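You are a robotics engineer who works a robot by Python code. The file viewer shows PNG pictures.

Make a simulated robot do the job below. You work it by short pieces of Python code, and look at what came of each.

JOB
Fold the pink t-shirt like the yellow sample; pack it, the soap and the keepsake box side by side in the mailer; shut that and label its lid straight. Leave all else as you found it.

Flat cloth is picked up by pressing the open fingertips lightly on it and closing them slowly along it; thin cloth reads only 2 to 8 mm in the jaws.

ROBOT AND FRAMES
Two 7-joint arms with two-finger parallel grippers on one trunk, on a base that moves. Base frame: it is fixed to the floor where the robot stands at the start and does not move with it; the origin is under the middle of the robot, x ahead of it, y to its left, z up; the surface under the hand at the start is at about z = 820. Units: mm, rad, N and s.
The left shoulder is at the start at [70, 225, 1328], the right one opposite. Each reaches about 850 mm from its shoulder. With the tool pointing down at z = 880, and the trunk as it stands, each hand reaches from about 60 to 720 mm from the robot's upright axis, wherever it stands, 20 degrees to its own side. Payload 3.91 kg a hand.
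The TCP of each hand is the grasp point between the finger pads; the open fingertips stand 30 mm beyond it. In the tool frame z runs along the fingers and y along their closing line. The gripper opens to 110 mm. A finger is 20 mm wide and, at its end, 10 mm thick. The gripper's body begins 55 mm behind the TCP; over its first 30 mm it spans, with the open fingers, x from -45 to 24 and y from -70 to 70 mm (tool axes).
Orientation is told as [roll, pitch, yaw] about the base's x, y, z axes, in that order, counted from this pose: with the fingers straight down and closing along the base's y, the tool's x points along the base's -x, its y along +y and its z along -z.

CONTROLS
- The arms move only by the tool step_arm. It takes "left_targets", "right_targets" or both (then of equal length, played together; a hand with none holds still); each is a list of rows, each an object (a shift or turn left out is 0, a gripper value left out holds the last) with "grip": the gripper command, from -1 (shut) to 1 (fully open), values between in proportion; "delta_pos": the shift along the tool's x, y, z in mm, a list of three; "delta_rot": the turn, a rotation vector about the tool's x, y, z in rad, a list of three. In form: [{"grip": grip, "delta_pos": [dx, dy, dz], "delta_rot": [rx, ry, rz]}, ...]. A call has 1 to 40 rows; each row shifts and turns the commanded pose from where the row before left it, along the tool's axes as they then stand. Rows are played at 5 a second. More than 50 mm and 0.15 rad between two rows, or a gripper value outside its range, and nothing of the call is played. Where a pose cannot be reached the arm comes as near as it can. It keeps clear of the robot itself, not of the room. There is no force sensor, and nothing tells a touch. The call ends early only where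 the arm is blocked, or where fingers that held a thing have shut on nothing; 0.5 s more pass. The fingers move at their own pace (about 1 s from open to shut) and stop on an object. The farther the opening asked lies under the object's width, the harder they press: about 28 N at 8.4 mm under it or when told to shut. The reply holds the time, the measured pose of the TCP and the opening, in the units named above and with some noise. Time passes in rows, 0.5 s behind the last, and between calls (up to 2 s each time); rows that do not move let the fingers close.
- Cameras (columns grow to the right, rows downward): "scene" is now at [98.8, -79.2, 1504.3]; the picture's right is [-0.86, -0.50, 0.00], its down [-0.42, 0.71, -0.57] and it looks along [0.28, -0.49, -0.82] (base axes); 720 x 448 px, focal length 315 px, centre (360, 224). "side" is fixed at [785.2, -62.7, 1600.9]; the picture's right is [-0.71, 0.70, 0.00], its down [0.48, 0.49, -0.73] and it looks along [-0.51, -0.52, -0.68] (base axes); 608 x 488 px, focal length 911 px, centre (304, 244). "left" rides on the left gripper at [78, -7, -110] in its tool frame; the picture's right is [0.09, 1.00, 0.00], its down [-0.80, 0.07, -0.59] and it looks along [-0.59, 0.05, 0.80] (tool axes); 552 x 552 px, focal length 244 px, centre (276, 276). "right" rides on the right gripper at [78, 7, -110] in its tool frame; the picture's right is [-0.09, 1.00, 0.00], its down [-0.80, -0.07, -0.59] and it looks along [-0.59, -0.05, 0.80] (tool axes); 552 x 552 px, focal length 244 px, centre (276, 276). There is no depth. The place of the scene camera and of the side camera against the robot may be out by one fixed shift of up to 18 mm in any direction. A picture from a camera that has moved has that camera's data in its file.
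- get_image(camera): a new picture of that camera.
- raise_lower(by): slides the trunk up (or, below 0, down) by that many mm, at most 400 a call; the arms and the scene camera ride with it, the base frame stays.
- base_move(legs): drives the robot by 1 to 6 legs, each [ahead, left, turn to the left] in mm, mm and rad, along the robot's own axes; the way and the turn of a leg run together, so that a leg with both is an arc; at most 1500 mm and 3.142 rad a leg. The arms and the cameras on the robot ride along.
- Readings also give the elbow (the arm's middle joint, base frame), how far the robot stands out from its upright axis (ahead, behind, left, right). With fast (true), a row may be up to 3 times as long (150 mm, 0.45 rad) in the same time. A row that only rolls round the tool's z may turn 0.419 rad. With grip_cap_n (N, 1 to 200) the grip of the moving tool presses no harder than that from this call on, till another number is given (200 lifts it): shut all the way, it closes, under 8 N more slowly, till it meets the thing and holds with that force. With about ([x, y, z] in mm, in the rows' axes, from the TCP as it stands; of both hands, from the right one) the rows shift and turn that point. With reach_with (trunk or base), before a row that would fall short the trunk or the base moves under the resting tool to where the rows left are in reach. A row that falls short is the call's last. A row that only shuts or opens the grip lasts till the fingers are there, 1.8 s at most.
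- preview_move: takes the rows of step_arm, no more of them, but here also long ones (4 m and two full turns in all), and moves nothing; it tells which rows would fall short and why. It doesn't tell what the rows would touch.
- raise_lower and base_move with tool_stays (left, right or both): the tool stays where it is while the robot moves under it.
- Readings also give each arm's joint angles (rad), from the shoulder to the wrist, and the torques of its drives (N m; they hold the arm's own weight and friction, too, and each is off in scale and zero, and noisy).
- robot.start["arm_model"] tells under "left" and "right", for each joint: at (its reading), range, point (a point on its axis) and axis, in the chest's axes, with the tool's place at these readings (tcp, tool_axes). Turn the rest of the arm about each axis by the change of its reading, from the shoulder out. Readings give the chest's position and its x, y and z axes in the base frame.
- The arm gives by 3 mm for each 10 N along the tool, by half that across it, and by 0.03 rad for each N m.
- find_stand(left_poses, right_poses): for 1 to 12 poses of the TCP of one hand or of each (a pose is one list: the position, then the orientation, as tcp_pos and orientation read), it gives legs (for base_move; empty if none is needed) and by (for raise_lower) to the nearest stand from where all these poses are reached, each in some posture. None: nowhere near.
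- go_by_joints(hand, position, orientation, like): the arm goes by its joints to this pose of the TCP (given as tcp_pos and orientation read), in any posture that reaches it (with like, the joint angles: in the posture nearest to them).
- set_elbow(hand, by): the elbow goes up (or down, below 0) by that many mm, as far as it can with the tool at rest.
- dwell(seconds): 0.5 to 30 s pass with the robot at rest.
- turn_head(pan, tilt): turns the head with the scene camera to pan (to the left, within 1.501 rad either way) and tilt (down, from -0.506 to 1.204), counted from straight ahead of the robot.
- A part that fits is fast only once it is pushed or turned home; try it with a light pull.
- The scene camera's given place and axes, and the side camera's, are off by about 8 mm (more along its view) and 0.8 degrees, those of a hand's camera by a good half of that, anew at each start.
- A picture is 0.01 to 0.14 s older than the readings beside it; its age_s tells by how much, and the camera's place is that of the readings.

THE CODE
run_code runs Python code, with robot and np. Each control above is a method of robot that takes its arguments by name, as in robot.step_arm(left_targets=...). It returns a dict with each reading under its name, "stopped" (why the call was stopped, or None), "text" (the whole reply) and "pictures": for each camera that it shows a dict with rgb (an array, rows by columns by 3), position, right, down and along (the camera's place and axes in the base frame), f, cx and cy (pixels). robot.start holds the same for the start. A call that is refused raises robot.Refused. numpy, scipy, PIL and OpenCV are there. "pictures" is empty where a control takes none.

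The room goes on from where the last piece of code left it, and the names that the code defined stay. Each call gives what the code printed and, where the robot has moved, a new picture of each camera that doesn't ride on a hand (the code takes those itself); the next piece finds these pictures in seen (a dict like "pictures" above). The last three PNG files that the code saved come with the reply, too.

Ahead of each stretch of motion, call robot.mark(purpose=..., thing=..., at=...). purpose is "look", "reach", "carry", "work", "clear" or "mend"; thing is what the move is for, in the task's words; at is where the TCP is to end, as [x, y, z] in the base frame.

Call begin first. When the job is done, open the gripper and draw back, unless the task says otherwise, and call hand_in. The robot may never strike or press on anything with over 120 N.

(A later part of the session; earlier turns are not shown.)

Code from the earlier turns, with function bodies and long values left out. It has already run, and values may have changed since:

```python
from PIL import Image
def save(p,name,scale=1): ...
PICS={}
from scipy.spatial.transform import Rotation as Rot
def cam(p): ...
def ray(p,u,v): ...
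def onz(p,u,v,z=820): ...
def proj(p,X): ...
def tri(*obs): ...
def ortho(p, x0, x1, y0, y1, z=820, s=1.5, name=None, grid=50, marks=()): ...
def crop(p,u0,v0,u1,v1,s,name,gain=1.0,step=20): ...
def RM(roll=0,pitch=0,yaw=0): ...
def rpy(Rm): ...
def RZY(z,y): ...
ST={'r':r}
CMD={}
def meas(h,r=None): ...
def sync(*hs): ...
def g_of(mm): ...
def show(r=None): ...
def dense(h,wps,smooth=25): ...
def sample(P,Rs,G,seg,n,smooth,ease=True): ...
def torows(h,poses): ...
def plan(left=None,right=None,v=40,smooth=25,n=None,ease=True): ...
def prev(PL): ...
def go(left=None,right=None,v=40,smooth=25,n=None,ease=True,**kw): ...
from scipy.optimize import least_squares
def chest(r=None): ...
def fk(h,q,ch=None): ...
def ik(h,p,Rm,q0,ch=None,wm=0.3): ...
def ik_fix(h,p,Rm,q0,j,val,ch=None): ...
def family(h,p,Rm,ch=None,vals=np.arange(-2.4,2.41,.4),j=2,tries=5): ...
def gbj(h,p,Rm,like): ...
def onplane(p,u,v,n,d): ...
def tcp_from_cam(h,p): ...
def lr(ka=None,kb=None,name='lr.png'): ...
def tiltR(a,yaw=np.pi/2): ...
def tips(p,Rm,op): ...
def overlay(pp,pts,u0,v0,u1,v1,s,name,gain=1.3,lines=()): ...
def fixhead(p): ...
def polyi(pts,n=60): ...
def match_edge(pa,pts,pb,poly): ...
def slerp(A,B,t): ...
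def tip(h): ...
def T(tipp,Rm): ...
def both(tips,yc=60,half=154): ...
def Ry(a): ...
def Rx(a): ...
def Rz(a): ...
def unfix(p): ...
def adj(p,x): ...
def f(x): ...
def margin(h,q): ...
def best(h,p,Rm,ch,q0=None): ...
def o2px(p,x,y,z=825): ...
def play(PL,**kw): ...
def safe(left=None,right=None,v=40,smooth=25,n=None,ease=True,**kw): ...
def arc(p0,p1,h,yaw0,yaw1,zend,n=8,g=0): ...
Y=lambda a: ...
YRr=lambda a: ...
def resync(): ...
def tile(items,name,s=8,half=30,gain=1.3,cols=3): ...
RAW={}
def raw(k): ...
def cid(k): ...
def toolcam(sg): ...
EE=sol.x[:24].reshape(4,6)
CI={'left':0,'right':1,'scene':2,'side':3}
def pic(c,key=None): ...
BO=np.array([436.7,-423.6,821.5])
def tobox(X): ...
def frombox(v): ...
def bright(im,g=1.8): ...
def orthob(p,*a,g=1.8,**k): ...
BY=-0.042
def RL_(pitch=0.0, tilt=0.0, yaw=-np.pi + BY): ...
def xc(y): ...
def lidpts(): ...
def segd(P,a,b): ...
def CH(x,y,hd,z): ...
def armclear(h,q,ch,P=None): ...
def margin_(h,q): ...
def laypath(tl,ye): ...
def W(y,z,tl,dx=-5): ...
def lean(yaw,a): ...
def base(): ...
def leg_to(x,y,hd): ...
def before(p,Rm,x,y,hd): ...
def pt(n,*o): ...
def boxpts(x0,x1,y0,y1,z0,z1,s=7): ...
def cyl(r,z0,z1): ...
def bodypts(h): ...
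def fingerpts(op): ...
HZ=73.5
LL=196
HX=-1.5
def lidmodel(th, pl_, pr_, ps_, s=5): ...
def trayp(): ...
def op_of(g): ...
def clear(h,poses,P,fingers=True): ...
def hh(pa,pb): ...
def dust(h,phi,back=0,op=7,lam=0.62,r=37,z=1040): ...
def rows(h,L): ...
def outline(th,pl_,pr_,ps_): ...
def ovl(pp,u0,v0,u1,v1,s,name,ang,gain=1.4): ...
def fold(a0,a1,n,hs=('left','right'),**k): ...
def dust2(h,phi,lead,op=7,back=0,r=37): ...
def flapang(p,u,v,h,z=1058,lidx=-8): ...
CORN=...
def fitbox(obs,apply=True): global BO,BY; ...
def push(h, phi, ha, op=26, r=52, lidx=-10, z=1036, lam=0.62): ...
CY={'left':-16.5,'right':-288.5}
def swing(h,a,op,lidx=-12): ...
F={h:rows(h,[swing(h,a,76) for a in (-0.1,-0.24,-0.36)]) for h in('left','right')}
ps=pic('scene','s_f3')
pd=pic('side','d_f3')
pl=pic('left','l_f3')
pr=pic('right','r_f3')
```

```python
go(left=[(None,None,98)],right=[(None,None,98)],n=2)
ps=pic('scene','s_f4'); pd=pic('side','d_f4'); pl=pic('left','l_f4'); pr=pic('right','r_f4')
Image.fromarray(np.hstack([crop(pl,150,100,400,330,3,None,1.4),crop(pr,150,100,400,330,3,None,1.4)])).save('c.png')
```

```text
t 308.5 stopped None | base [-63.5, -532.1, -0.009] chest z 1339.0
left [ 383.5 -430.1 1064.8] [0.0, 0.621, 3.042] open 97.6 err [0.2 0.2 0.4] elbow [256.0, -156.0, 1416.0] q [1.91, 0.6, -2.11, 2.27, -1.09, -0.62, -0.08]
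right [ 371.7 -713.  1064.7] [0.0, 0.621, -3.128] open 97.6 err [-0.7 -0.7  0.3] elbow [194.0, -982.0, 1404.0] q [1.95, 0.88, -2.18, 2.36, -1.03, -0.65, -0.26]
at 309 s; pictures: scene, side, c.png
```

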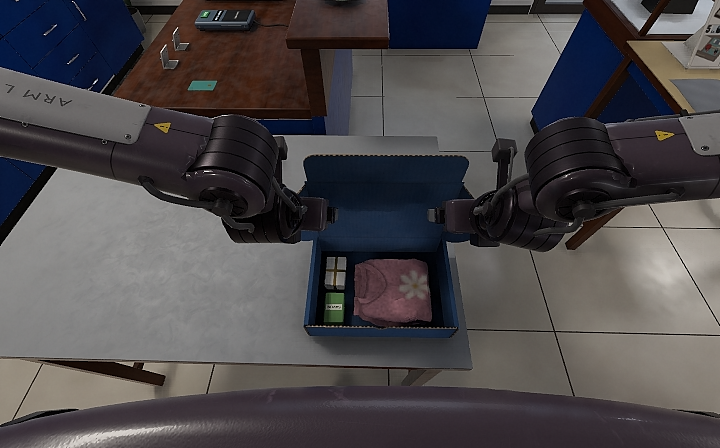

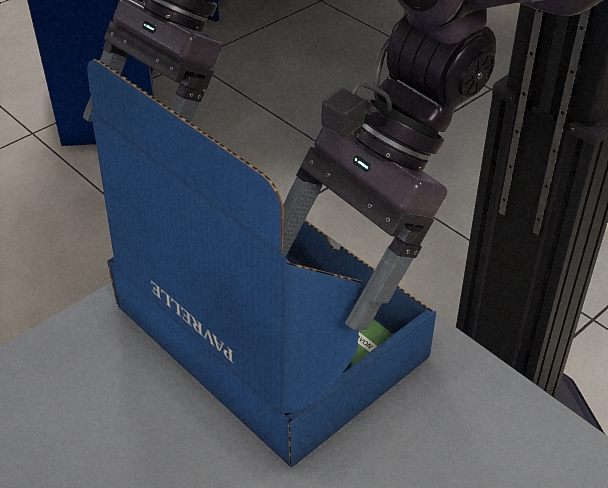

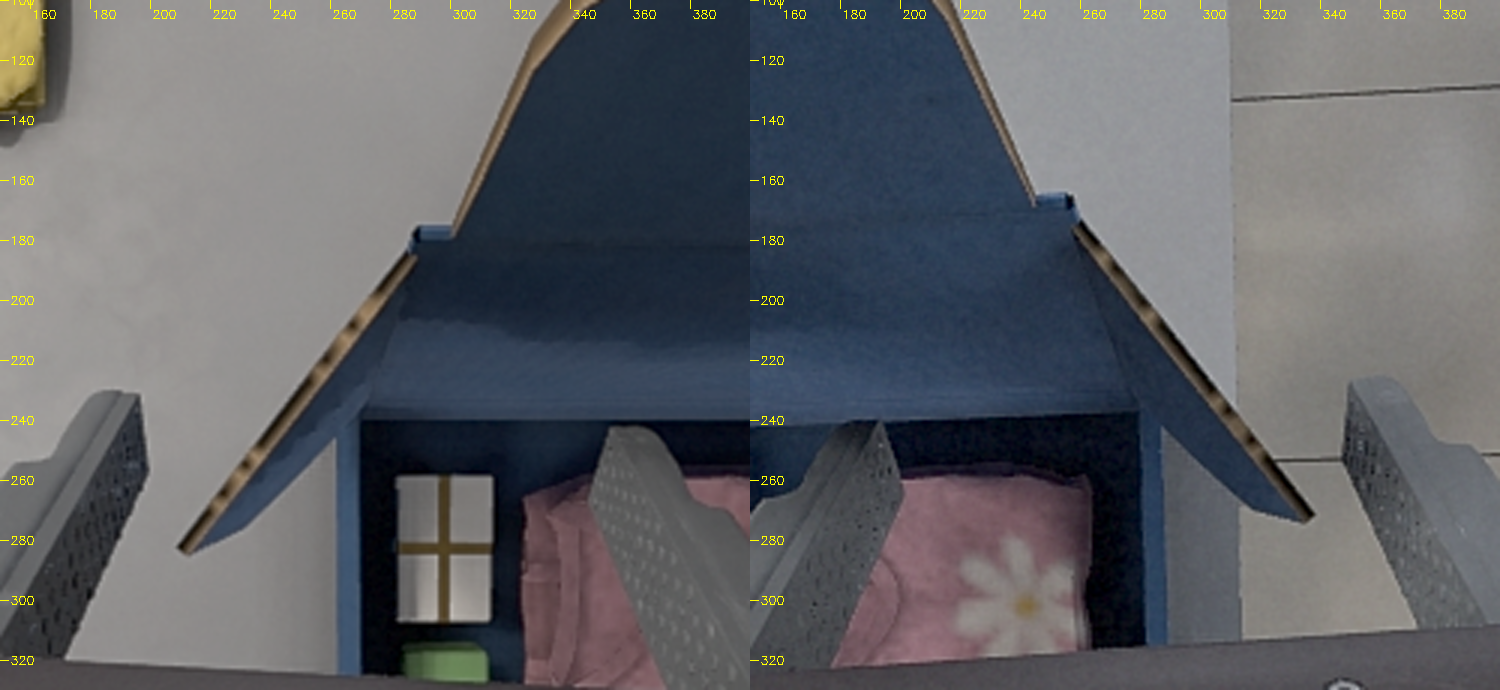

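```python
def pushK(h,kx,ky,ha,op,lidx=-7,z=1044,lam=0.62):
    s=1 if h=='left' else -1
    K=frombox((lidx+kx,CY[h]+s*ky,0)); K[2]=z
    er=Rz(BY+s*ha)@[0,s,0]; up=np.array([0,0,1.]); tz=-np.sin(lam)*er-np.cos(lam)*up; tx=-np.cos(lam)*er+np.sin(lam)*up
    Rm=np.stack([tx,np.cross(tz,tx),tz],1)
    return (K-Rm@[10,-s*op/2,30],Rm,op)
for h in('left','right'):
    P,Rm=meas(h); s=1 if h=='left' else -1
    print(h,'lead corner now',np.round(tobox(P+Rm@[10,-s*48.8,30])-[-7,CY[h],-821.5],1))
seq=[(-29,42,1.48,78),(-35,31,1.46,56),(-40,19,1.44,36),(-43,7,1.42,30),(-45,-5,1.40,30),(-44,-16,1.38,30),(-40,-26,1.36,30)]
seq2=[(-35,-33,1.35,30),(-29,-38,1.35,30)]
F={h:rows(h,[pushK(h,*k) for k in seq]) for h in('left','right')}
F2={h:rows(h,[pushK(h,*k) for k in seq+seq2]) for h in('left','right')}
print(hh(F2['left'],F2['right'])); print(clear('left',F2['left'],lidmodel(np.pi/2-.035,0,0,0),False)); rr=prev(F2)
if 'every row' in rr['text']:
    play(F); show()
    ps=pic('scene','s_f5'); pd=pic('side','d_f5'); pl=pic('left','l_f5'); pr=pic('right','r_f5')
    Image.fromarray(np.hstack([crop(pl,150,100,400,330,3,None,1.4),crop(pr,150,100,400,330,3,None,1.4)])).save('c.png')
```

```text
left lead corner now [ -14.4   53.2 1046.2]
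right lead corner now [ -22.2  -52.5 1046.1]
[145, 147, 145, 129, 107, 87, 69, 56, 46]
[56, 59, 61, 62, 62, 61, 59, 56, 52]
9 rows: every row is in reach
t 312.1 stopped None | base [-63.5, -532.1, -0.009] chest z 1338.6
left [ 358.4 -470.8 1062.4] [-0.004, 0.616, 2.911] open 54.7 err [ 0.2  0.6 -0.2] elbow [272.0, -184.0, 1412.0] q [1.88, 0.5, -2.06, 2.29, -1.1, -0.63, -0.08]
right [ 353.3 -674.2 1062.7] [0.0, 0.616, -2.958] open 54.7 err [-0.6 -1.5  0.1] elbow [205.0, -975.0, 1390.0] q [1.86, 0.85, -2.09, 2.39, -1.01, -0.67, -0.37]
at 314 s; pictures: scene, side, c.png
```

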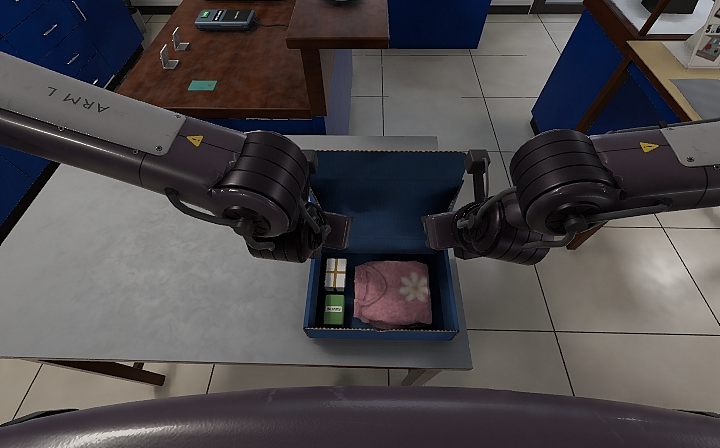

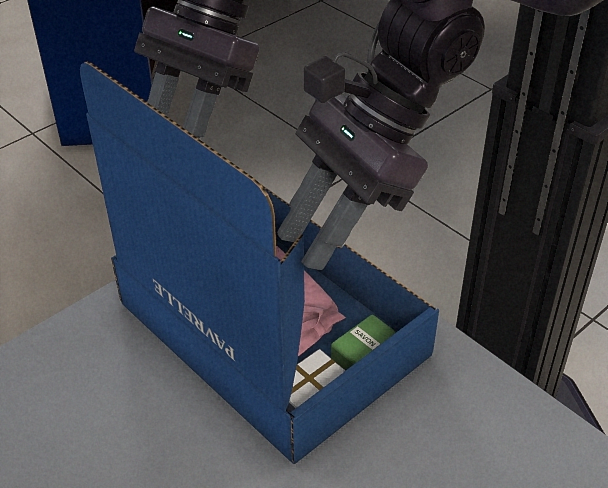

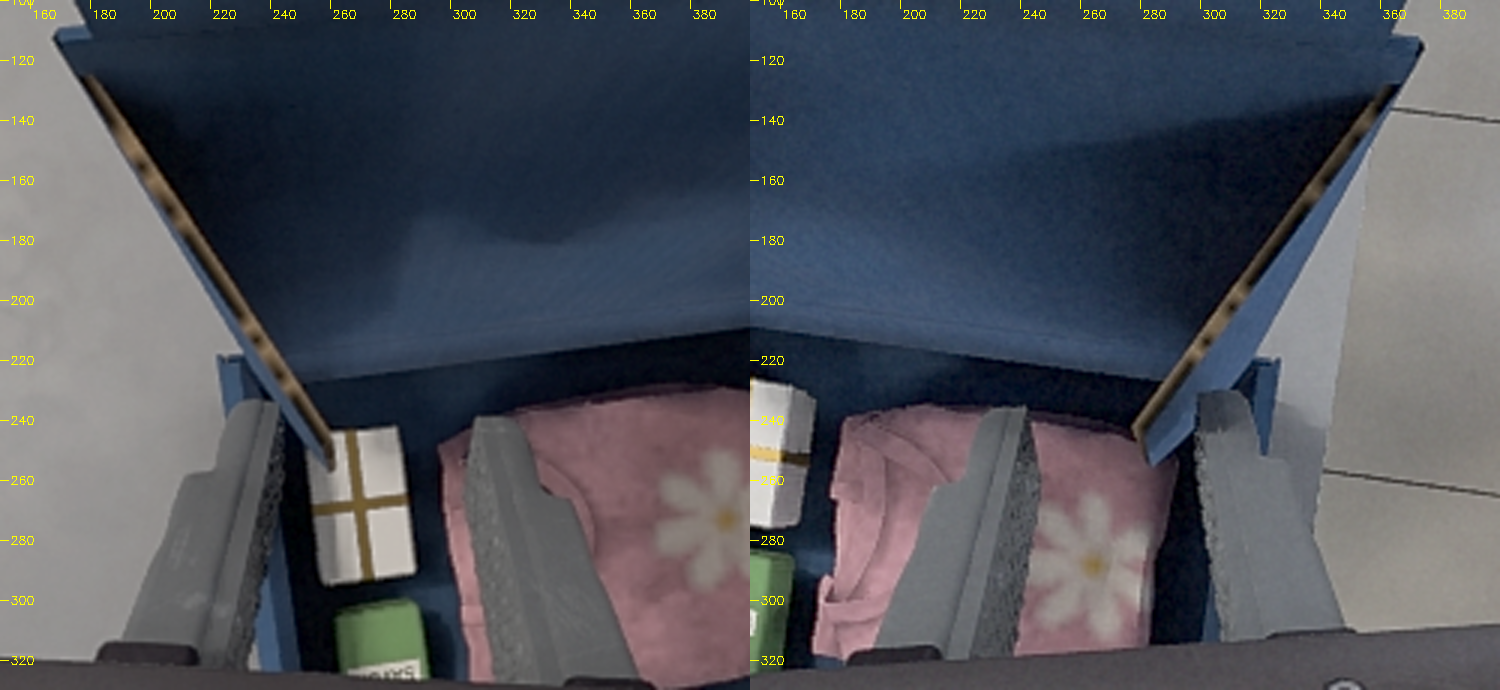

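```python
def look(k):
    global ps,pd,pl,pr
    ps=pic('scene','s_'+k); pd=pic('side','d_'+k); pl=pic('left','l_'+k)
    r=robot.get_image(camera='right'); RAW['r_'+k]=r['pictures']['right']; pr=adj(RAW['r_'+k],EE[CI['right']]); PICS['r_'+k]=pr
    return r
r=look('f6'); print(r['text'][:600])
Image.fromarray(np.hstack([crop(pl,130,70,380,330,3,None,1.4),crop(pr,170,70,420,330,3,None,1.4)])).save('c.png')
crop(pd,230,160,450,480,3,'a.png',1.4,step=10);
```

```text
taken
at 314 s; pictures: c.png, a.png
```

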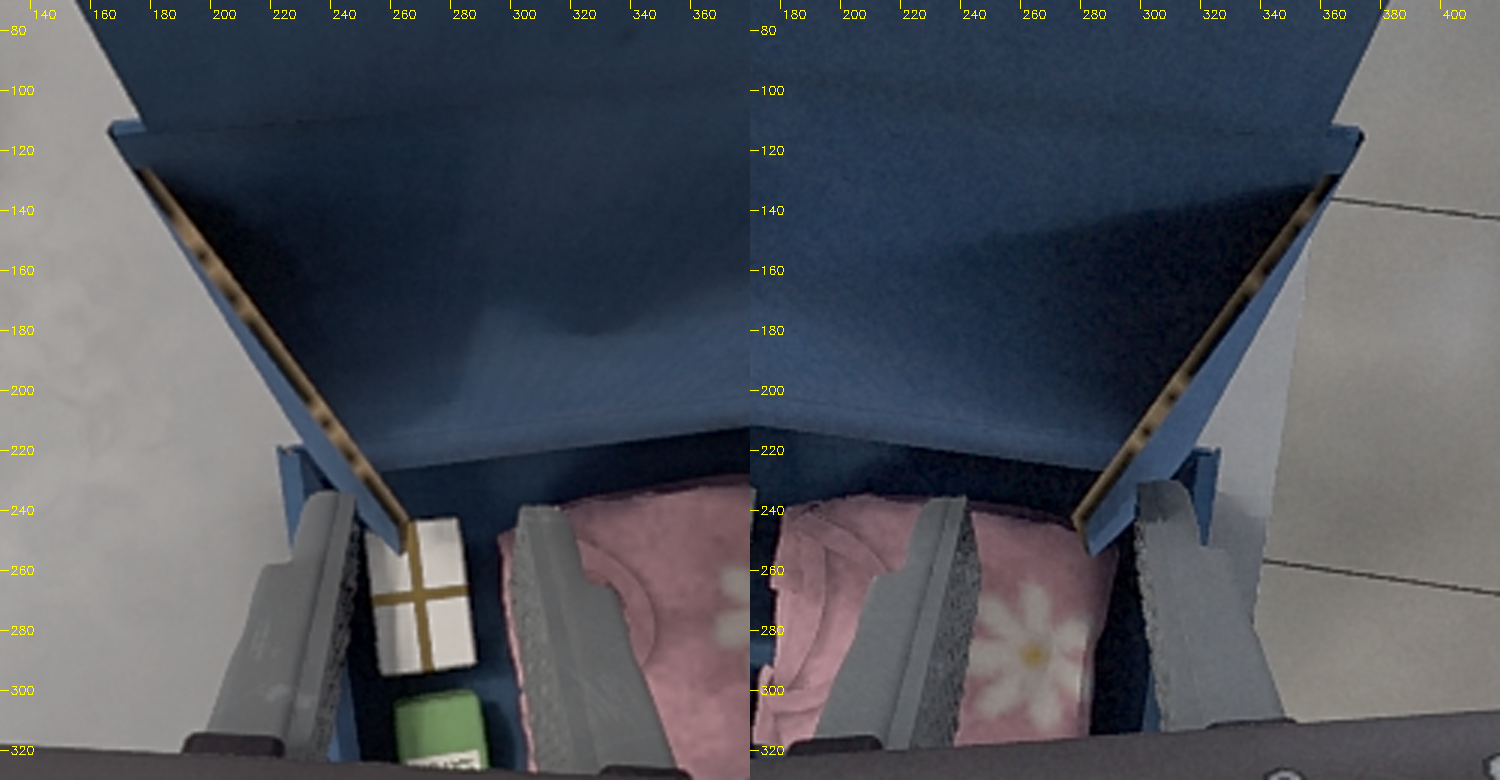

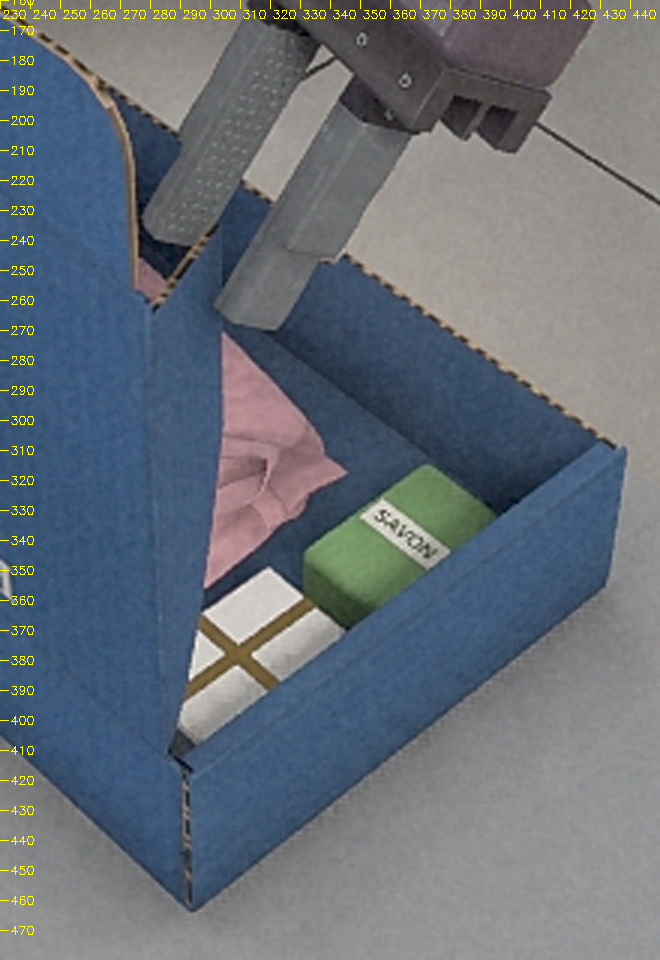

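```python
def fl(h,p_,c,r_,zc=1064,zr=1086):
    s=1 if h=='left' else -1
    X=tobox(onz(p_,*c,zc)); Y_=tobox(onz(p_,*r_,zr)); d=X-Y_
    print(h,'corner',np.round(X[:2],1),'root',np.round(Y_[:2],1),'angle',round(np.degrees(np.arctan2(-d[0],s*d[1])),1),'len',round(np.linalg.norm(d[:2]),1)); return X,Y_
fl('left',pl,(266,245),(177,127)); fl('right',pr,(279.5,244),(363,129))
pt('Lc',(pl,266,245),(pd,302,236)); pt('Lr',(pl,177,127),(pd,282,263))
for h,p_,c in(('left',pl,(247.5,234)),('right',pr,(299,230))):
    print(h,np.round(tobox(onz(p_,*c,1044)),1), np.round(tobox(pushK(h,*seq[-1])[0]+pushK(h,*seq[-1])[1]@[10,(-15 if h=='left' else 15),30]),1))
print(np.round(tobox(onz(pl,222.5,219,895.5)),1),np.round(tobox(onz(pr,326,220,895.5)),1))
```

```text
left corner [-56.  -49.8] root [ -1.5 -18.2] angle 120.1 len 63.0
right corner [ -58. -257.] root [  -5.4 -288.4] angle 120.8 len 61.2
Lc [ 377.2 -469.4 1061.9] [0.7 0.7] box [-56.2 -49.4 240.4]
Lr [ 430.5 -438.9 1087.8] [1.3 1.3] box [ -3.6 -17.8 266.3]
left [-45.6 -39.8 222.5] [-47.  -42.5 222.5]
right [ -45.8 -267.   222.5] [ -47.  -262.5  222.5]
[ 0.1 -5.1 74. ] [  -4.6 -301.4   74. ]
at 314 s; pictures: none, as the robot has not moved
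```

```python
seq2=[(-37,-32,1.35,30),(-31,-38,1.33,30),(-24,-42,1.32,30)]
F={h:rows(h,[pushK(h,*k,lidx=-3) for k in seq2]) for h in('left','right')}
print(hh(F['left'],F['right'])); rr=prev(F)
if 'every row' in rr['text']:
    play(F); show(); look('f7')
    Image.fromarray(np.hstack([crop(pl,100,70,350,330,3,None,1.4),crop(pr,200,70,450,330,3,None,1.4)])).save('c.png')
```

```text
[58, 48, 41]
3 rows: every row is in reach
t 314.9 stopped None | base [-63.5, -532.1, -0.009] chest z 1338.1
left [ 377.4 -486.5 1062.8] [-0.005, 0.618, 2.866] open 31.3 err [-0.2  0.2  0.2] elbow [275.0, -189.0, 1411.0] q [1.87, 0.48, -2.05, 2.22, -1.04, -0.6, -0.18]
right [ 373.4 -659.1 1062.3] [-0.005, 0.623, -2.916] open 30.3 err [-0.5 -0.8 -0.3] elbow [213.0, -967.0, 1393.0] q [1.87, 0.81, -2.09, 2.33, -0.95, -0.63, -0.45]
at 315 s; pictures: scene, side, c.png
```

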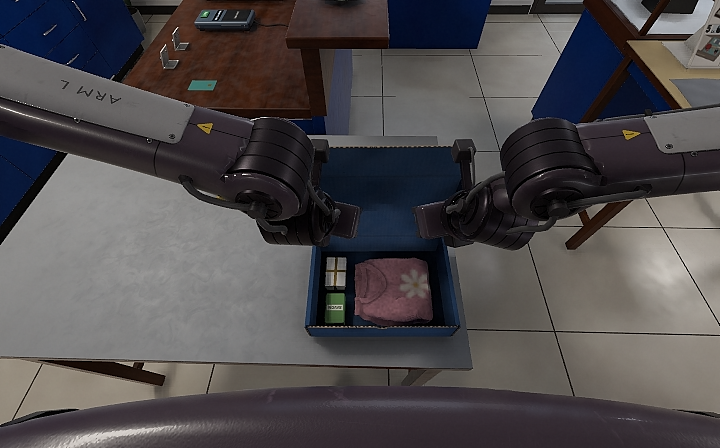

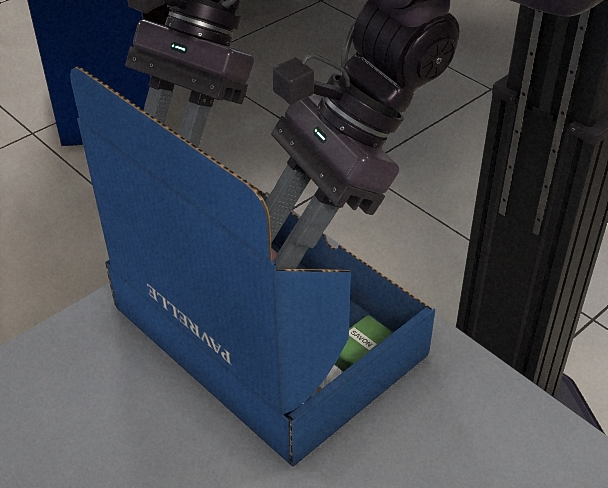

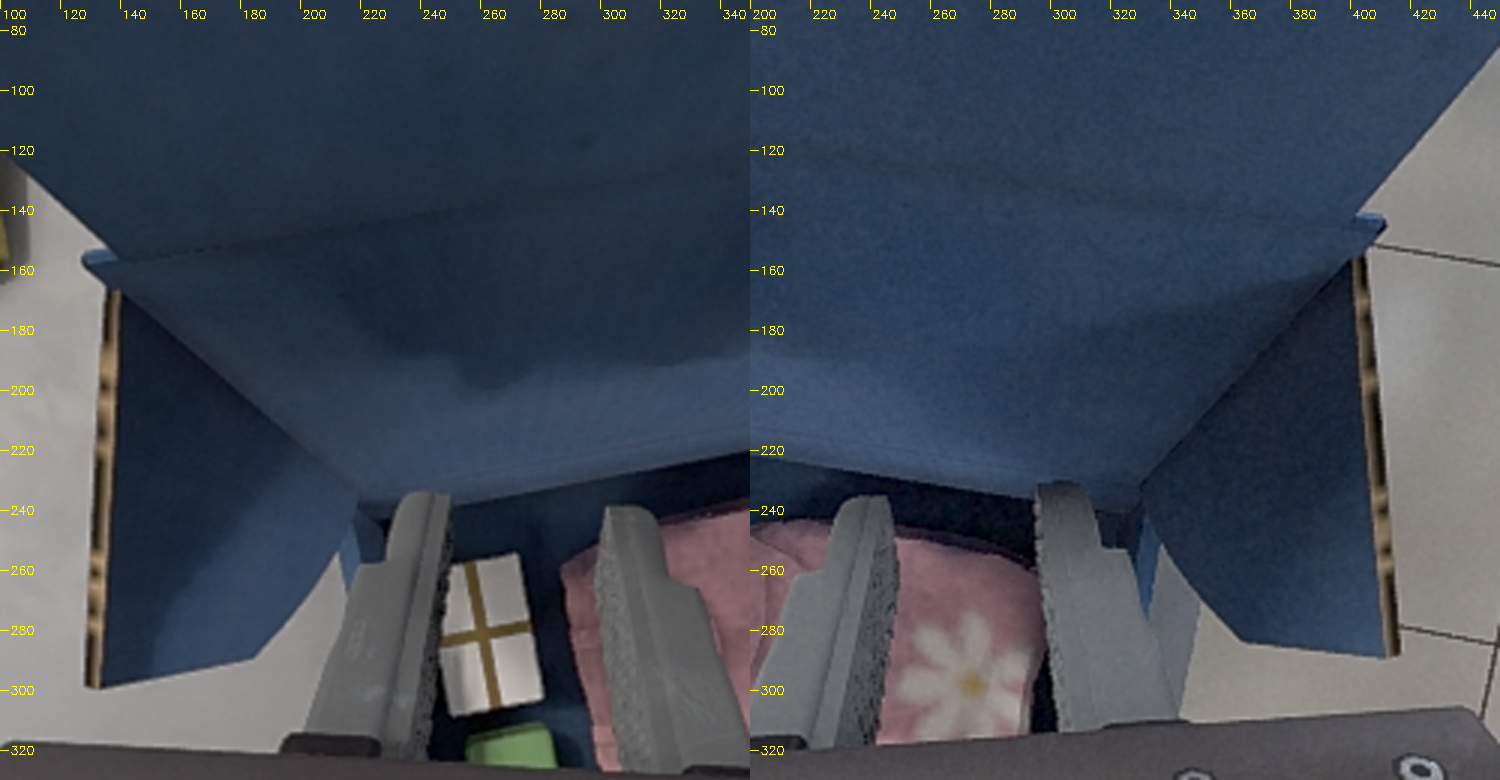

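```python
fl('left',pl,(131,299),(137.5,166)); fl('right',pr,(414,288.5),(403,155))
pt('Lc',(pl,131,299),(pd,350,270.5)); pt('Lr',(pl,137.5,166),(pd,277,269.5)); pt('Llow',(pl,185,289),(pd,348,336))
pt('L lid',(pl,127.5,156),(pd,276,263)); pt('R lid',(pr,412,144),(pd,78,118))
Image.fromarray(np.hstack([crop(pd,270,395,320,475,7,None,1.4,step=10),crop(pd,405,295,455,375,7,None,1.4,step=10),crop(pd,95,240,145,320,7,None,1.4,step=10)])).save('a.png')
crop(pd,250,230,370,430,5,'b.png',1.5,step=10);
```

```text
left corner [-52.2  10.7] root [  5.  -15.8] angle 65.1 len 63.0
right corner [ -50.2 -315.5] root [   6.5 -289.2] angle 65.1 len 62.4
Lc [ 381.6 -409.3 1065.2] [1.1 1.1] box [-53.1  10.7 243.7]
Lr [ 437.8 -436.7 1086.9] [1.1 1.1] box [  3.7 -15.4 265.4]
Llow [ 380.1 -409.8  981.7] [1.8 1.8] box [-54.6  10.2 160.2]
L lid [ 438.6 -436.8 1094.6] [1.1 1.1] box [  4.5 -15.5 273.1]
R lid [ 435.6 -710.2 1092.4] [0.9 0.9] box [   7.3 -289.   270.9]
at 315 s; pictures: a.png, b.png
```

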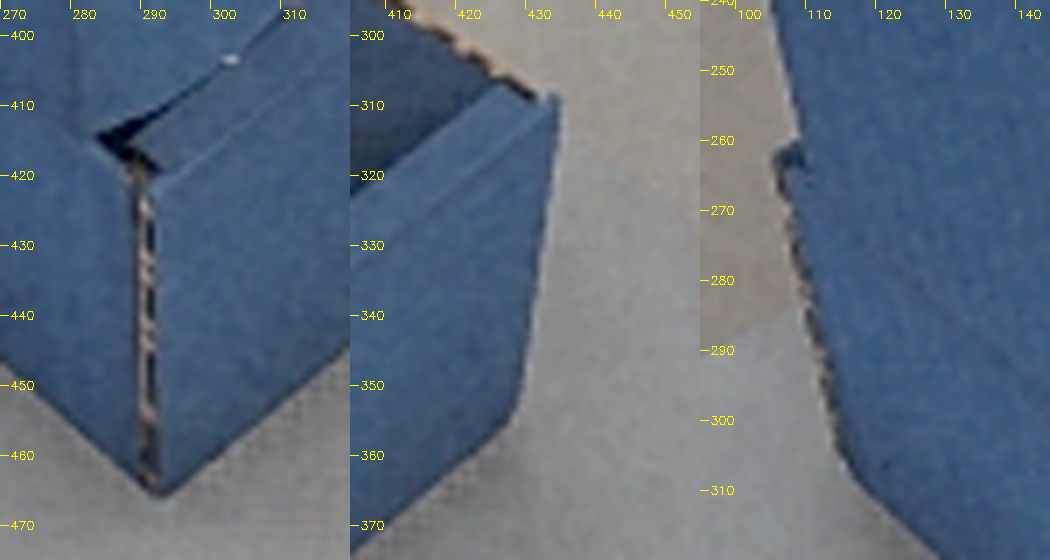

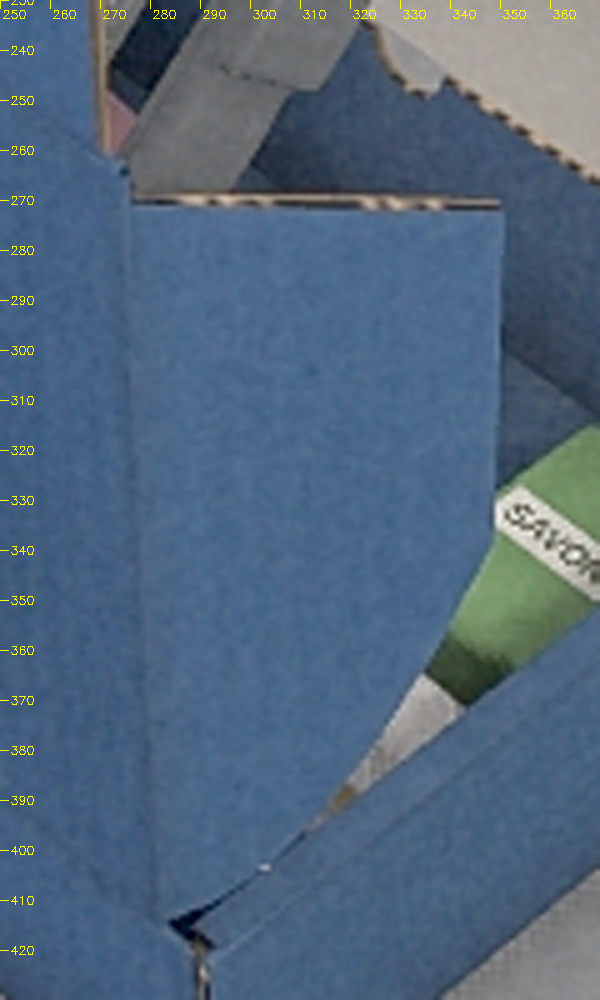

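```python
for a,b,z in(((291.5,468.7),(292,466),821.5),((120,306.7),(117,308.3),821.5),((438,314),(435,308.7),895.5),((109,260.5),(105.5,262),895)):
    print(np.round(onz(pd,*a,z),1),np.round(onz(pd,*b,z),1),np.round(onz(pd,*b,z)-onz(pd,*a,z),1))
Image.fromarray(np.hstack([crop(ps,292,305,332,345,12,None,1.4,step=10),crop(ps,430,305,470,345,12,None,1.4,step=10)])).save('b.png')
# dust flap outline
P0=np.array([437.8,-436.7,1086.9]); P1=np.array([381.6,-409.3,1065.2]); P2=np.array([380.1,-409.8,981.7]); nn=np.cross(P1-P0,P2-P0); nn/=np.linalg.norm(nn); av=(P1-P2)/np.linalg.norm(P1-P2)
for u,v in [(350,270.5),(348.5,335),(334,366),(317,389),(303,403),(284,414)]:
    X=onplane(pd,u,v,nn,nn@P0); dd=X-P0; print(round(X[2]-895,1),round(np.linalg.norm(dd-(dd@av)*av),1))
```

```text
[ 437.6 -421.5  821.5] [ 435.1 -423.3  821.5] [-2.5 -1.9  0. ]
[ 428.3 -714.6  821.5] [ 432.2 -715.   821.5] [ 3.9 -0.4  0. ]
[ 233.9 -413.1  895.5] [ 230.3 -420.1  895.5] [-3.6 -6.9  0. ]
[ 429.1 -716.9  895. ] [ 433.3 -717.6  895. ] [ 4.1 -0.8  0. ]
170.4 63.3
87.9 64.5
48.9 51.5
21.0 35.3
5.0 21.5
-4.3 2.6
at 315 s; pictures: b.png
```

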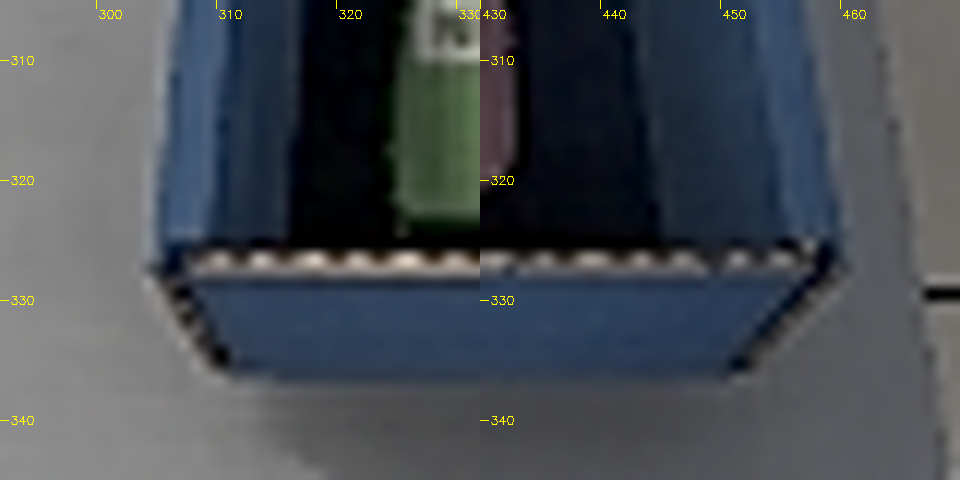

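```python
BO=np.array([434.2,-424.4,821.5]); BY=-0.014
def Rbox(): return Rz(BY)
def vgrip(h,th,op=50.5,yin=3.7,back=0,lam=0.85,beta=0.3,t=165,df=42):
    s=1 if h=='left' else -1
    a=np.array([-np.cos(th),0,np.sin(th)]); n=np.array([-np.sin(th),0,-np.cos(th)]); ey=np.array([0,s*1.,0]); H=np.array([HX,0,HZ])
    K=H+t*a+df*n+[0,(-11.5-yin) if s>0 else (-287+yin),0]
    er=np.cos(beta)*ey+np.sin(beta)*n; tz=-np.sin(lam)*er-np.cos(lam)*a; tx=-np.cos(lam)*er+np.sin(lam)*a
    Rm=np.stack([tx,np.cross(tz,tx),tz],1); sg=np.sign(Rm[:,1]@n)
    p=K-Rm@[10,sg*op/2,30+back]
    return (frombox(p),Rbox()@Rm,op)
TH0=np.pi/2+0.035
for lam in (0.62,0.85,1.1):
  for h in('left','right'):
    q=np.array(ST['r'][h+'_joint angles']); o=[]
    for th in (TH0,1.05,0.5):
        p,Rm,_=vgrip(h,th,lam=lam); q2,e=ik_fix(h,p,Rm,q,2,-1.9); q2[6]=(q2[6]+np.pi)%(2*np.pi)-np.pi; q=q2
        o.append('e%d %s'%(e,np.round(q2,1).tolist()))
    print(lam,h,o)
```

```text
0.62 left ['e0 [1.7, 1.0, -1.9, 2.0, -0.8, 0.2, -1.9]', 'e0 [1.2, 1.5, -1.9, 2.4, -0.1, -0.4, -2.6]', 'e0 [0.4, 1.2, -1.9, 2.1, 1.0, 0.0, 2.7]']
0.62 right ['e0 [1.7, 1.2, -1.9, 1.9, -0.9, 0.3, -2.0]', 'e0 [1.2, 1.7, -1.9, 2.4, -0.2, -0.1, -2.7]', 'e0 [0.4, 1.4, -1.9, 2.1, 1.0, 0.2, 2.9]']
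0.85 left ['e0 [1.6, 1.2, -1.9, 2.0, -0.5, 0.3, -2.0]', 'e0 [1.1, 1.5, -1.9, 2.3, 0.1, -0.0, -2.7]', 'e0 [0.5, 1.2, -1.9, 2.0, 0.9, 0.3, 2.9]']
0.85 right ['e0 [1.6, 1.3, -1.9, 1.9, -0.6, 0.4, -2.1]', 'e0 [1.1, 1.7, -1.9, 2.3, 0.0, 0.2, -2.8]', 'e0 [0.5, 1.3, -1.9, 1.9, 0.9, 0.4, 3.0]']
1.1 left ['e0 [1.4, 1.2, -1.9, 1.9, -0.2, 0.4, -2.0]', 'e0 [1.0, 1.4, -1.9, 2.1, 0.3, 0.3, -2.8]', 'e0 [0.5, 1.1, -1.9, 1.8, 0.8, 0.6, 3.0]']
1.1 right ['e0 [1.4, 1.4, -1.9, 1.9, -0.3, 0.6, -2.1]', 'e0 [1.0, 1.6, -1.9, 2.1, 0.2, 0.5, -2.7]', 'e0 [0.5, 1.2, -1.9, 1.7, 0.9, 0.7, -3.1]']
at 315 s; pictures: none, as the robot has not moved
```

```python
FL=np.diag([-1.,-1,1])
def vg(h,th,**k):
    p,Rm,op=vgrip(h,th,**k); return (p,Rm@FL,op)
def mirror(w):
    p=tobox(w[0]); p[1]=-298.5-p[1]; M=np.diag([1.,-1,1]); return (frombox(p),Rbox()@M@Rbox().T@w[1]@M,w[2])
ENV=np.vstack([lidmodel(TH0,1.13,1.13,0),trayp()])
pre={h:vg(h,TH0,op=72,yin=-22,back=28,df=52) for h in('left','right')}
P,Rm=CMD['left']; Rend=pre['left'][1]
print('rot',np.linalg.norm(Rot.from_matrix(Rm.T@Rend).as_rotvec()))
def way(h):
    s=1 if h=='left' else -1; P,Rm=CMD[h]; Re=pre[h][1]
    def B(x,y,z): v=frombox((x,y if s>0 else -298.5-y,0)); v[2]=z; return v
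    return [(P-45*Rm[:,2]+[0,s*8,0],slerp(Rm,Re,0.12),30),(B(-105,20,1118),slerp(Rm,Re,0.45),40),(B(-70,72,1112),slerp(Rm,Re,0.8),66),pre[h]]
PL=plan(left=way('left'),right=way('right'),v=46,smooth=35)
for h in PL: print(clear(h,PL[h],ENV))
print(hh(PL['left'],PL['right']))
SW={h:rows(h,[vg(h,TH0,op=66,yin=-10,df=48),vg(h,TH0)]+[vg(h,a) for a in np.linspace(TH0,0.5,10)[1:]]) for h in PL}
print([clear('left',[SW['left'][i+1]],np.vstack([lidmodel(a,1.66,1.66,0),trayp()]))[0] for i,a in enumerate(np.linspace(TH0,.5,10))])
print(clear('left',SW['left'],trayp()))
prev({h:PL[h]+SW[h] for h in PL})
```

```text
rot 2.4230538379092144
[(52, 33), (67, 37), (83, 37), (89, 32), (87, 27), (83, 30), (80, 35), (78, 43), (77, 43), (77, 39), (79, 35), (82, 34), (83, 37), (89, 40), (99, 45), (107, 49), (114, 44), (115, 33), (112, 27), (109, 24)]
[(53, 35), (68, 38), (84, 38), (89, 33), (87, 28), (83, 30), (80, 36), (78, 44), (77, 43), (76, 39), (79, 35), (81, 34), (83, 37), (89, 40), (99, 45), (107, 49), (113, 44), (115, 33), (112, 27), (109, 24)]
[47, 60, 79, 97, 121, 147, 176, 208, 241, 272, 303, 336, 370, 405, 432, 451, 454, 451, 445, 442]
[(66, 2), (66, 2), (66, 2), (66, 2), (66, 2), (66, 2), (66, 2), (66, 2), (63, 2), (56, 2)]
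[(210, 151), (205, 149), (191, 144), (175, 134), (157, 123), (137, 109), (115, 94), (95, 78), (76, 60), (63, 41), (56, 22)]
31 rows: every row is in reach
at 315 s; pictures: scene, side
```

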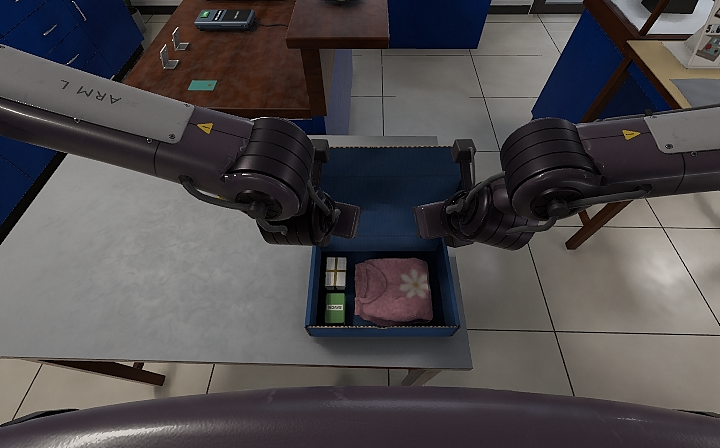

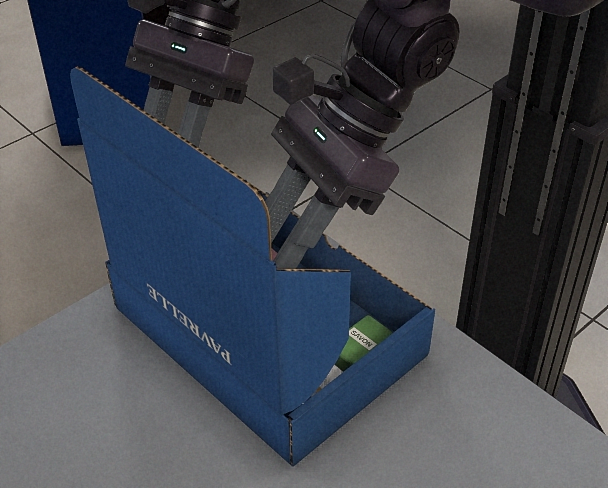

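```python
robot.mark(purpose='reach',thing='mailer lid and dust flaps',at=[float(x) for x in vg('left',TH0)[0]])
play(PL,grip_cap_n=200); show(); look('g0')
def outline(th,pl_,pr_,ps_):
    a=np.array([-np.cos(th),0,np.sin(th)]); nin=np.array([-np.sin(th),0,-np.cos(th)]); H=np.array([HX,0,HZ]); ey=np.array([0,1.,0])
    dl=np.cos(pl_)*ey+np.sin(pl_)*nin; dr=-np.cos(pr_)*ey+np.sin(pr_)*nin; dt=np.cos(ps_)*a+np.sin(ps_)*nin
    sh=[(0,0),(197,0),(191,0),(170,63.5),(88,64),(50,51),(23,35),(7,21),(0,0)]
    L=[[H-12.7*ey+t*a+d*dl for t,d in sh],[H-285.8*ey+t*a+d*dr for t,d in sh],
       [H+LL*a-19*ey,H+LL*a-19*ey+69*dt,H+LL*a-279.5*ey+69*dt,H+LL*a-279.5*ey,H+LL*a-19*ey],
       [(0,0,74),(-200,0,74),(-200,-298.5,74),(0,-298.5,74),(0,0,74),(0,0,0),(-200,0,0),(-200,0,74)],[(0,-298.5,74),(0,-298.5,0),(-200,-298.5,0),(-200,-298.5,74)]]
    return [[frombox(v) for v in l] for l in L]
A0=(TH0,1.135,1.135,0)
Image.fromarray(np.hstack([ovl(pl,100,0,450,330,2.2,None,A0),ovl(pr,100,0,450,330,2.2,None,A0)])).save('c.png')
ovl(ps,240,120,540,350,4,'a.png',A0);
```

```text
t 320.0 stopped None | base [-63.5, -532.1, -0.009] chest z 1338.6
left [ 408.2 -354.5 1092.5] [-0.049, -0.839, -1.25] open 73.1 err [0.1 0.5 0.7] elbow [105.0, -24.0, 1343.0] q [1.7, 1.32, -1.93, 1.99, -0.64, 0.41, 1.1]
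right [ 401.4 -792.6 1091.4] [0.056, -0.841, 1.216] open 73.1 err [-0.6 -1.  -0.4] elbow [61.0, -1054.0, 1344.0] q [1.8, 1.42, -2.02, 1.89, -0.72, 0.56, 0.95]
at 320 s; pictures: scene, side, c.png, a.png
```

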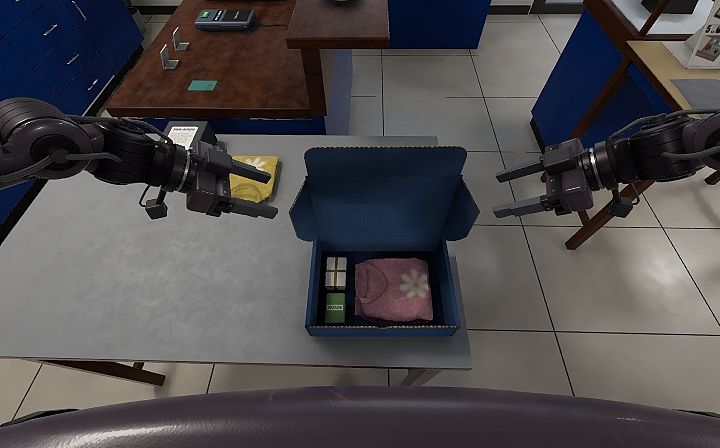

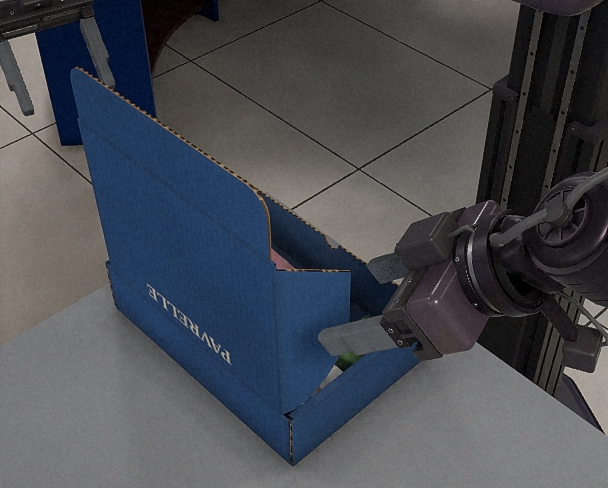

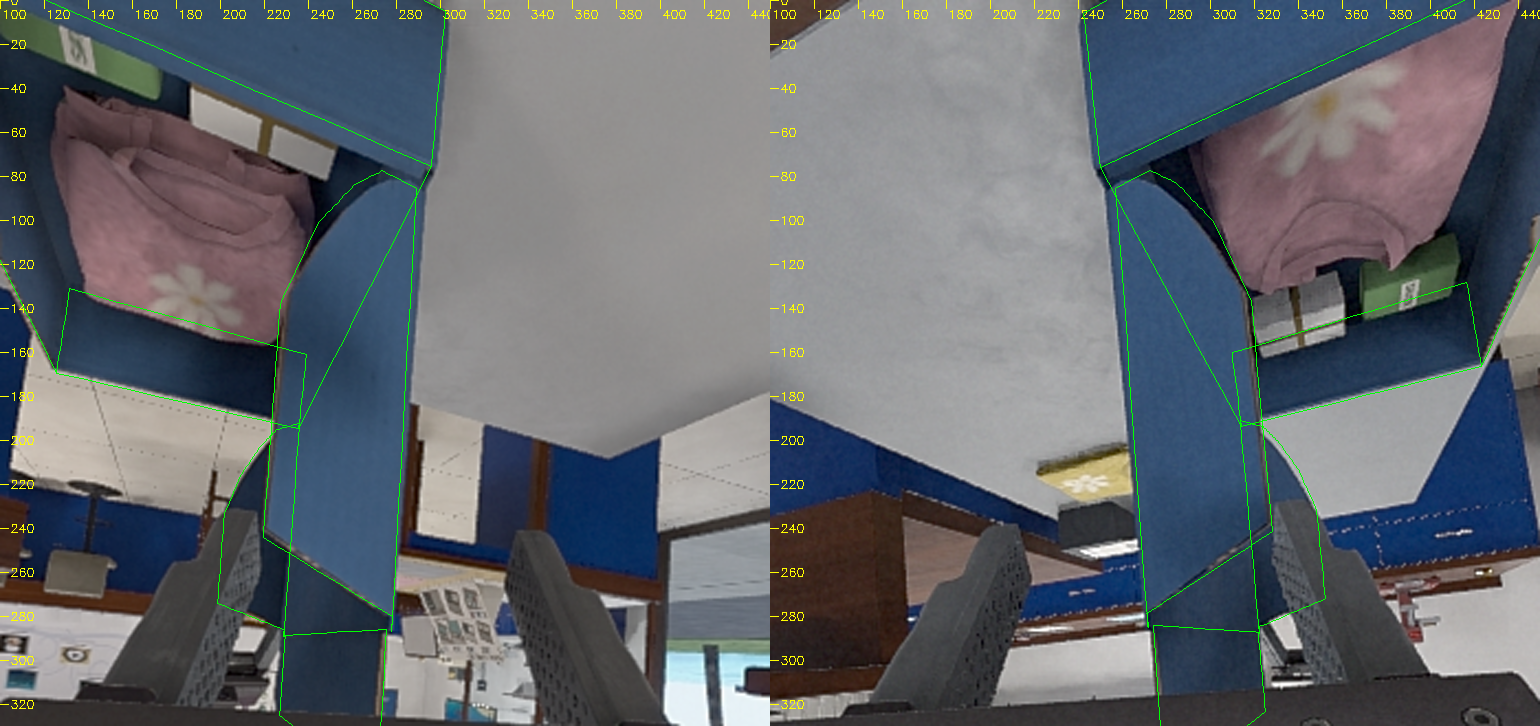

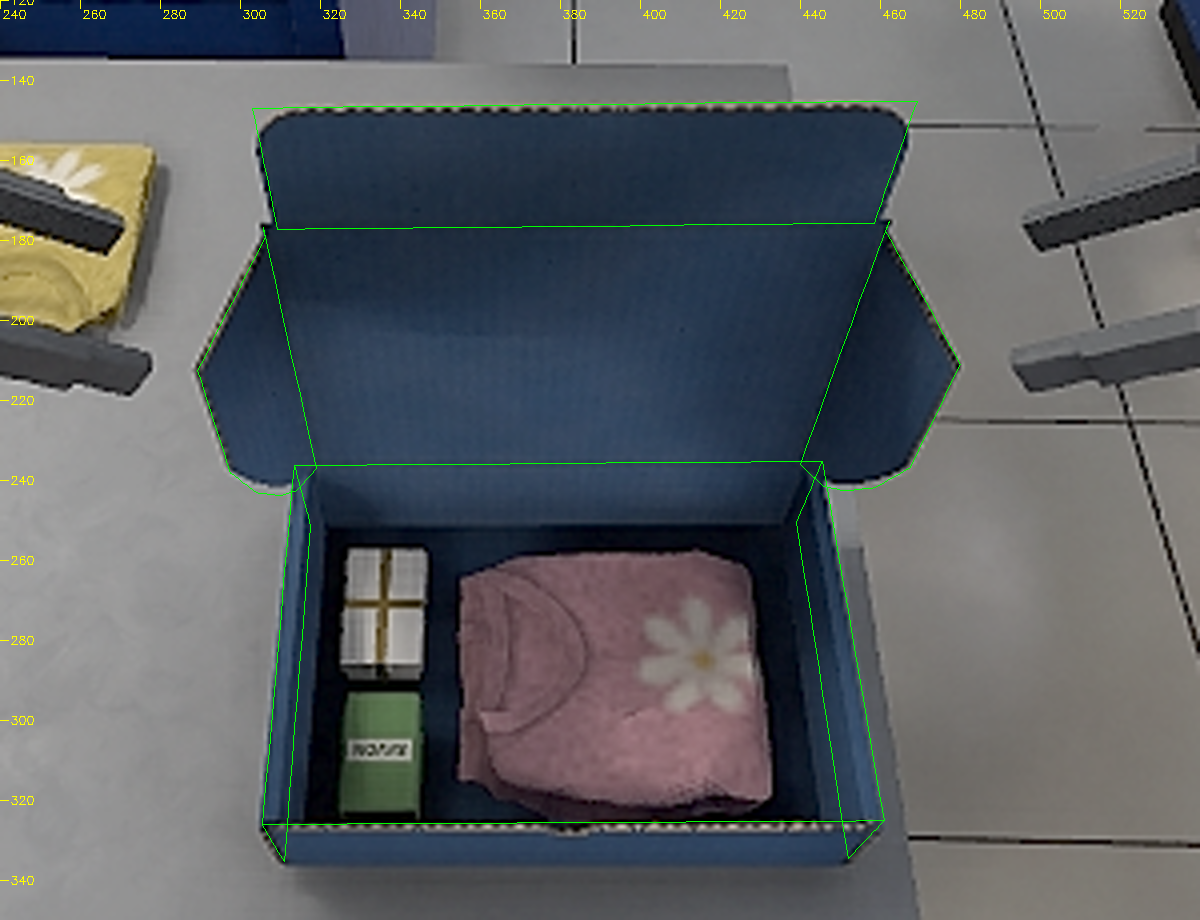

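```python
def both(f): return {h:rows(h,f(h)) for h in('left','right')}
robot.mark(purpose='work',thing='mailer lid and dust flaps',at=[float(x) for x in vg('left',0.5)[0]])
play(both(lambda h:[vg(h,TH0,op=68,yin=-22,back=12,df=46),vg(h,TH0,op=60,yin=-17,df=42),vg(h,TH0,op=54,yin=-7,df=42),vg(h,TH0,op=52,yin=1),vg(h,TH0-0.02,op=52),vg(h,TH0-0.1,op=52),vg(h,TH0-0.21,op=52),vg(h,TH0-0.32,op=52),vg(h,1.18,op=52)]))
show(); look('g1')
A0=(1.18,1.66,1.66,0)
Image.fromarray(np.hstack([ovl(pl,100,0,450,330,2.2,None,A0),ovl(pr,100,0,450,330,2.2,None,A0)])).save('c.png')
ovl(ps,240,120,540,350,4,'a.png',A0);
```

```text
t 322.8 stopped None | base [-63.5, -532.1, -0.009] chest z 1338.6
left [ 340.7 -402.  1049.8] [0.609, -0.874, -1.754] open 51.3 err [-0.9  0.8  0.7] elbow [60.1, -13.0, 1322.0] q [1.4, 1.47, -2.04, 2.3, -0.12, -0.0, 0.62]
right [ 335.7 -742.7 1049.7] [-0.606, -0.876, 1.726] open 51.0 err [-1.2 -0.8  0.6] elbow [-9.0, -1059.0, 1329.0] q [1.53, 1.65, -2.12, 2.23, -0.22, 0.21, 0.55]
at 323 s; pictures: scene, side, c.png, a.png
```

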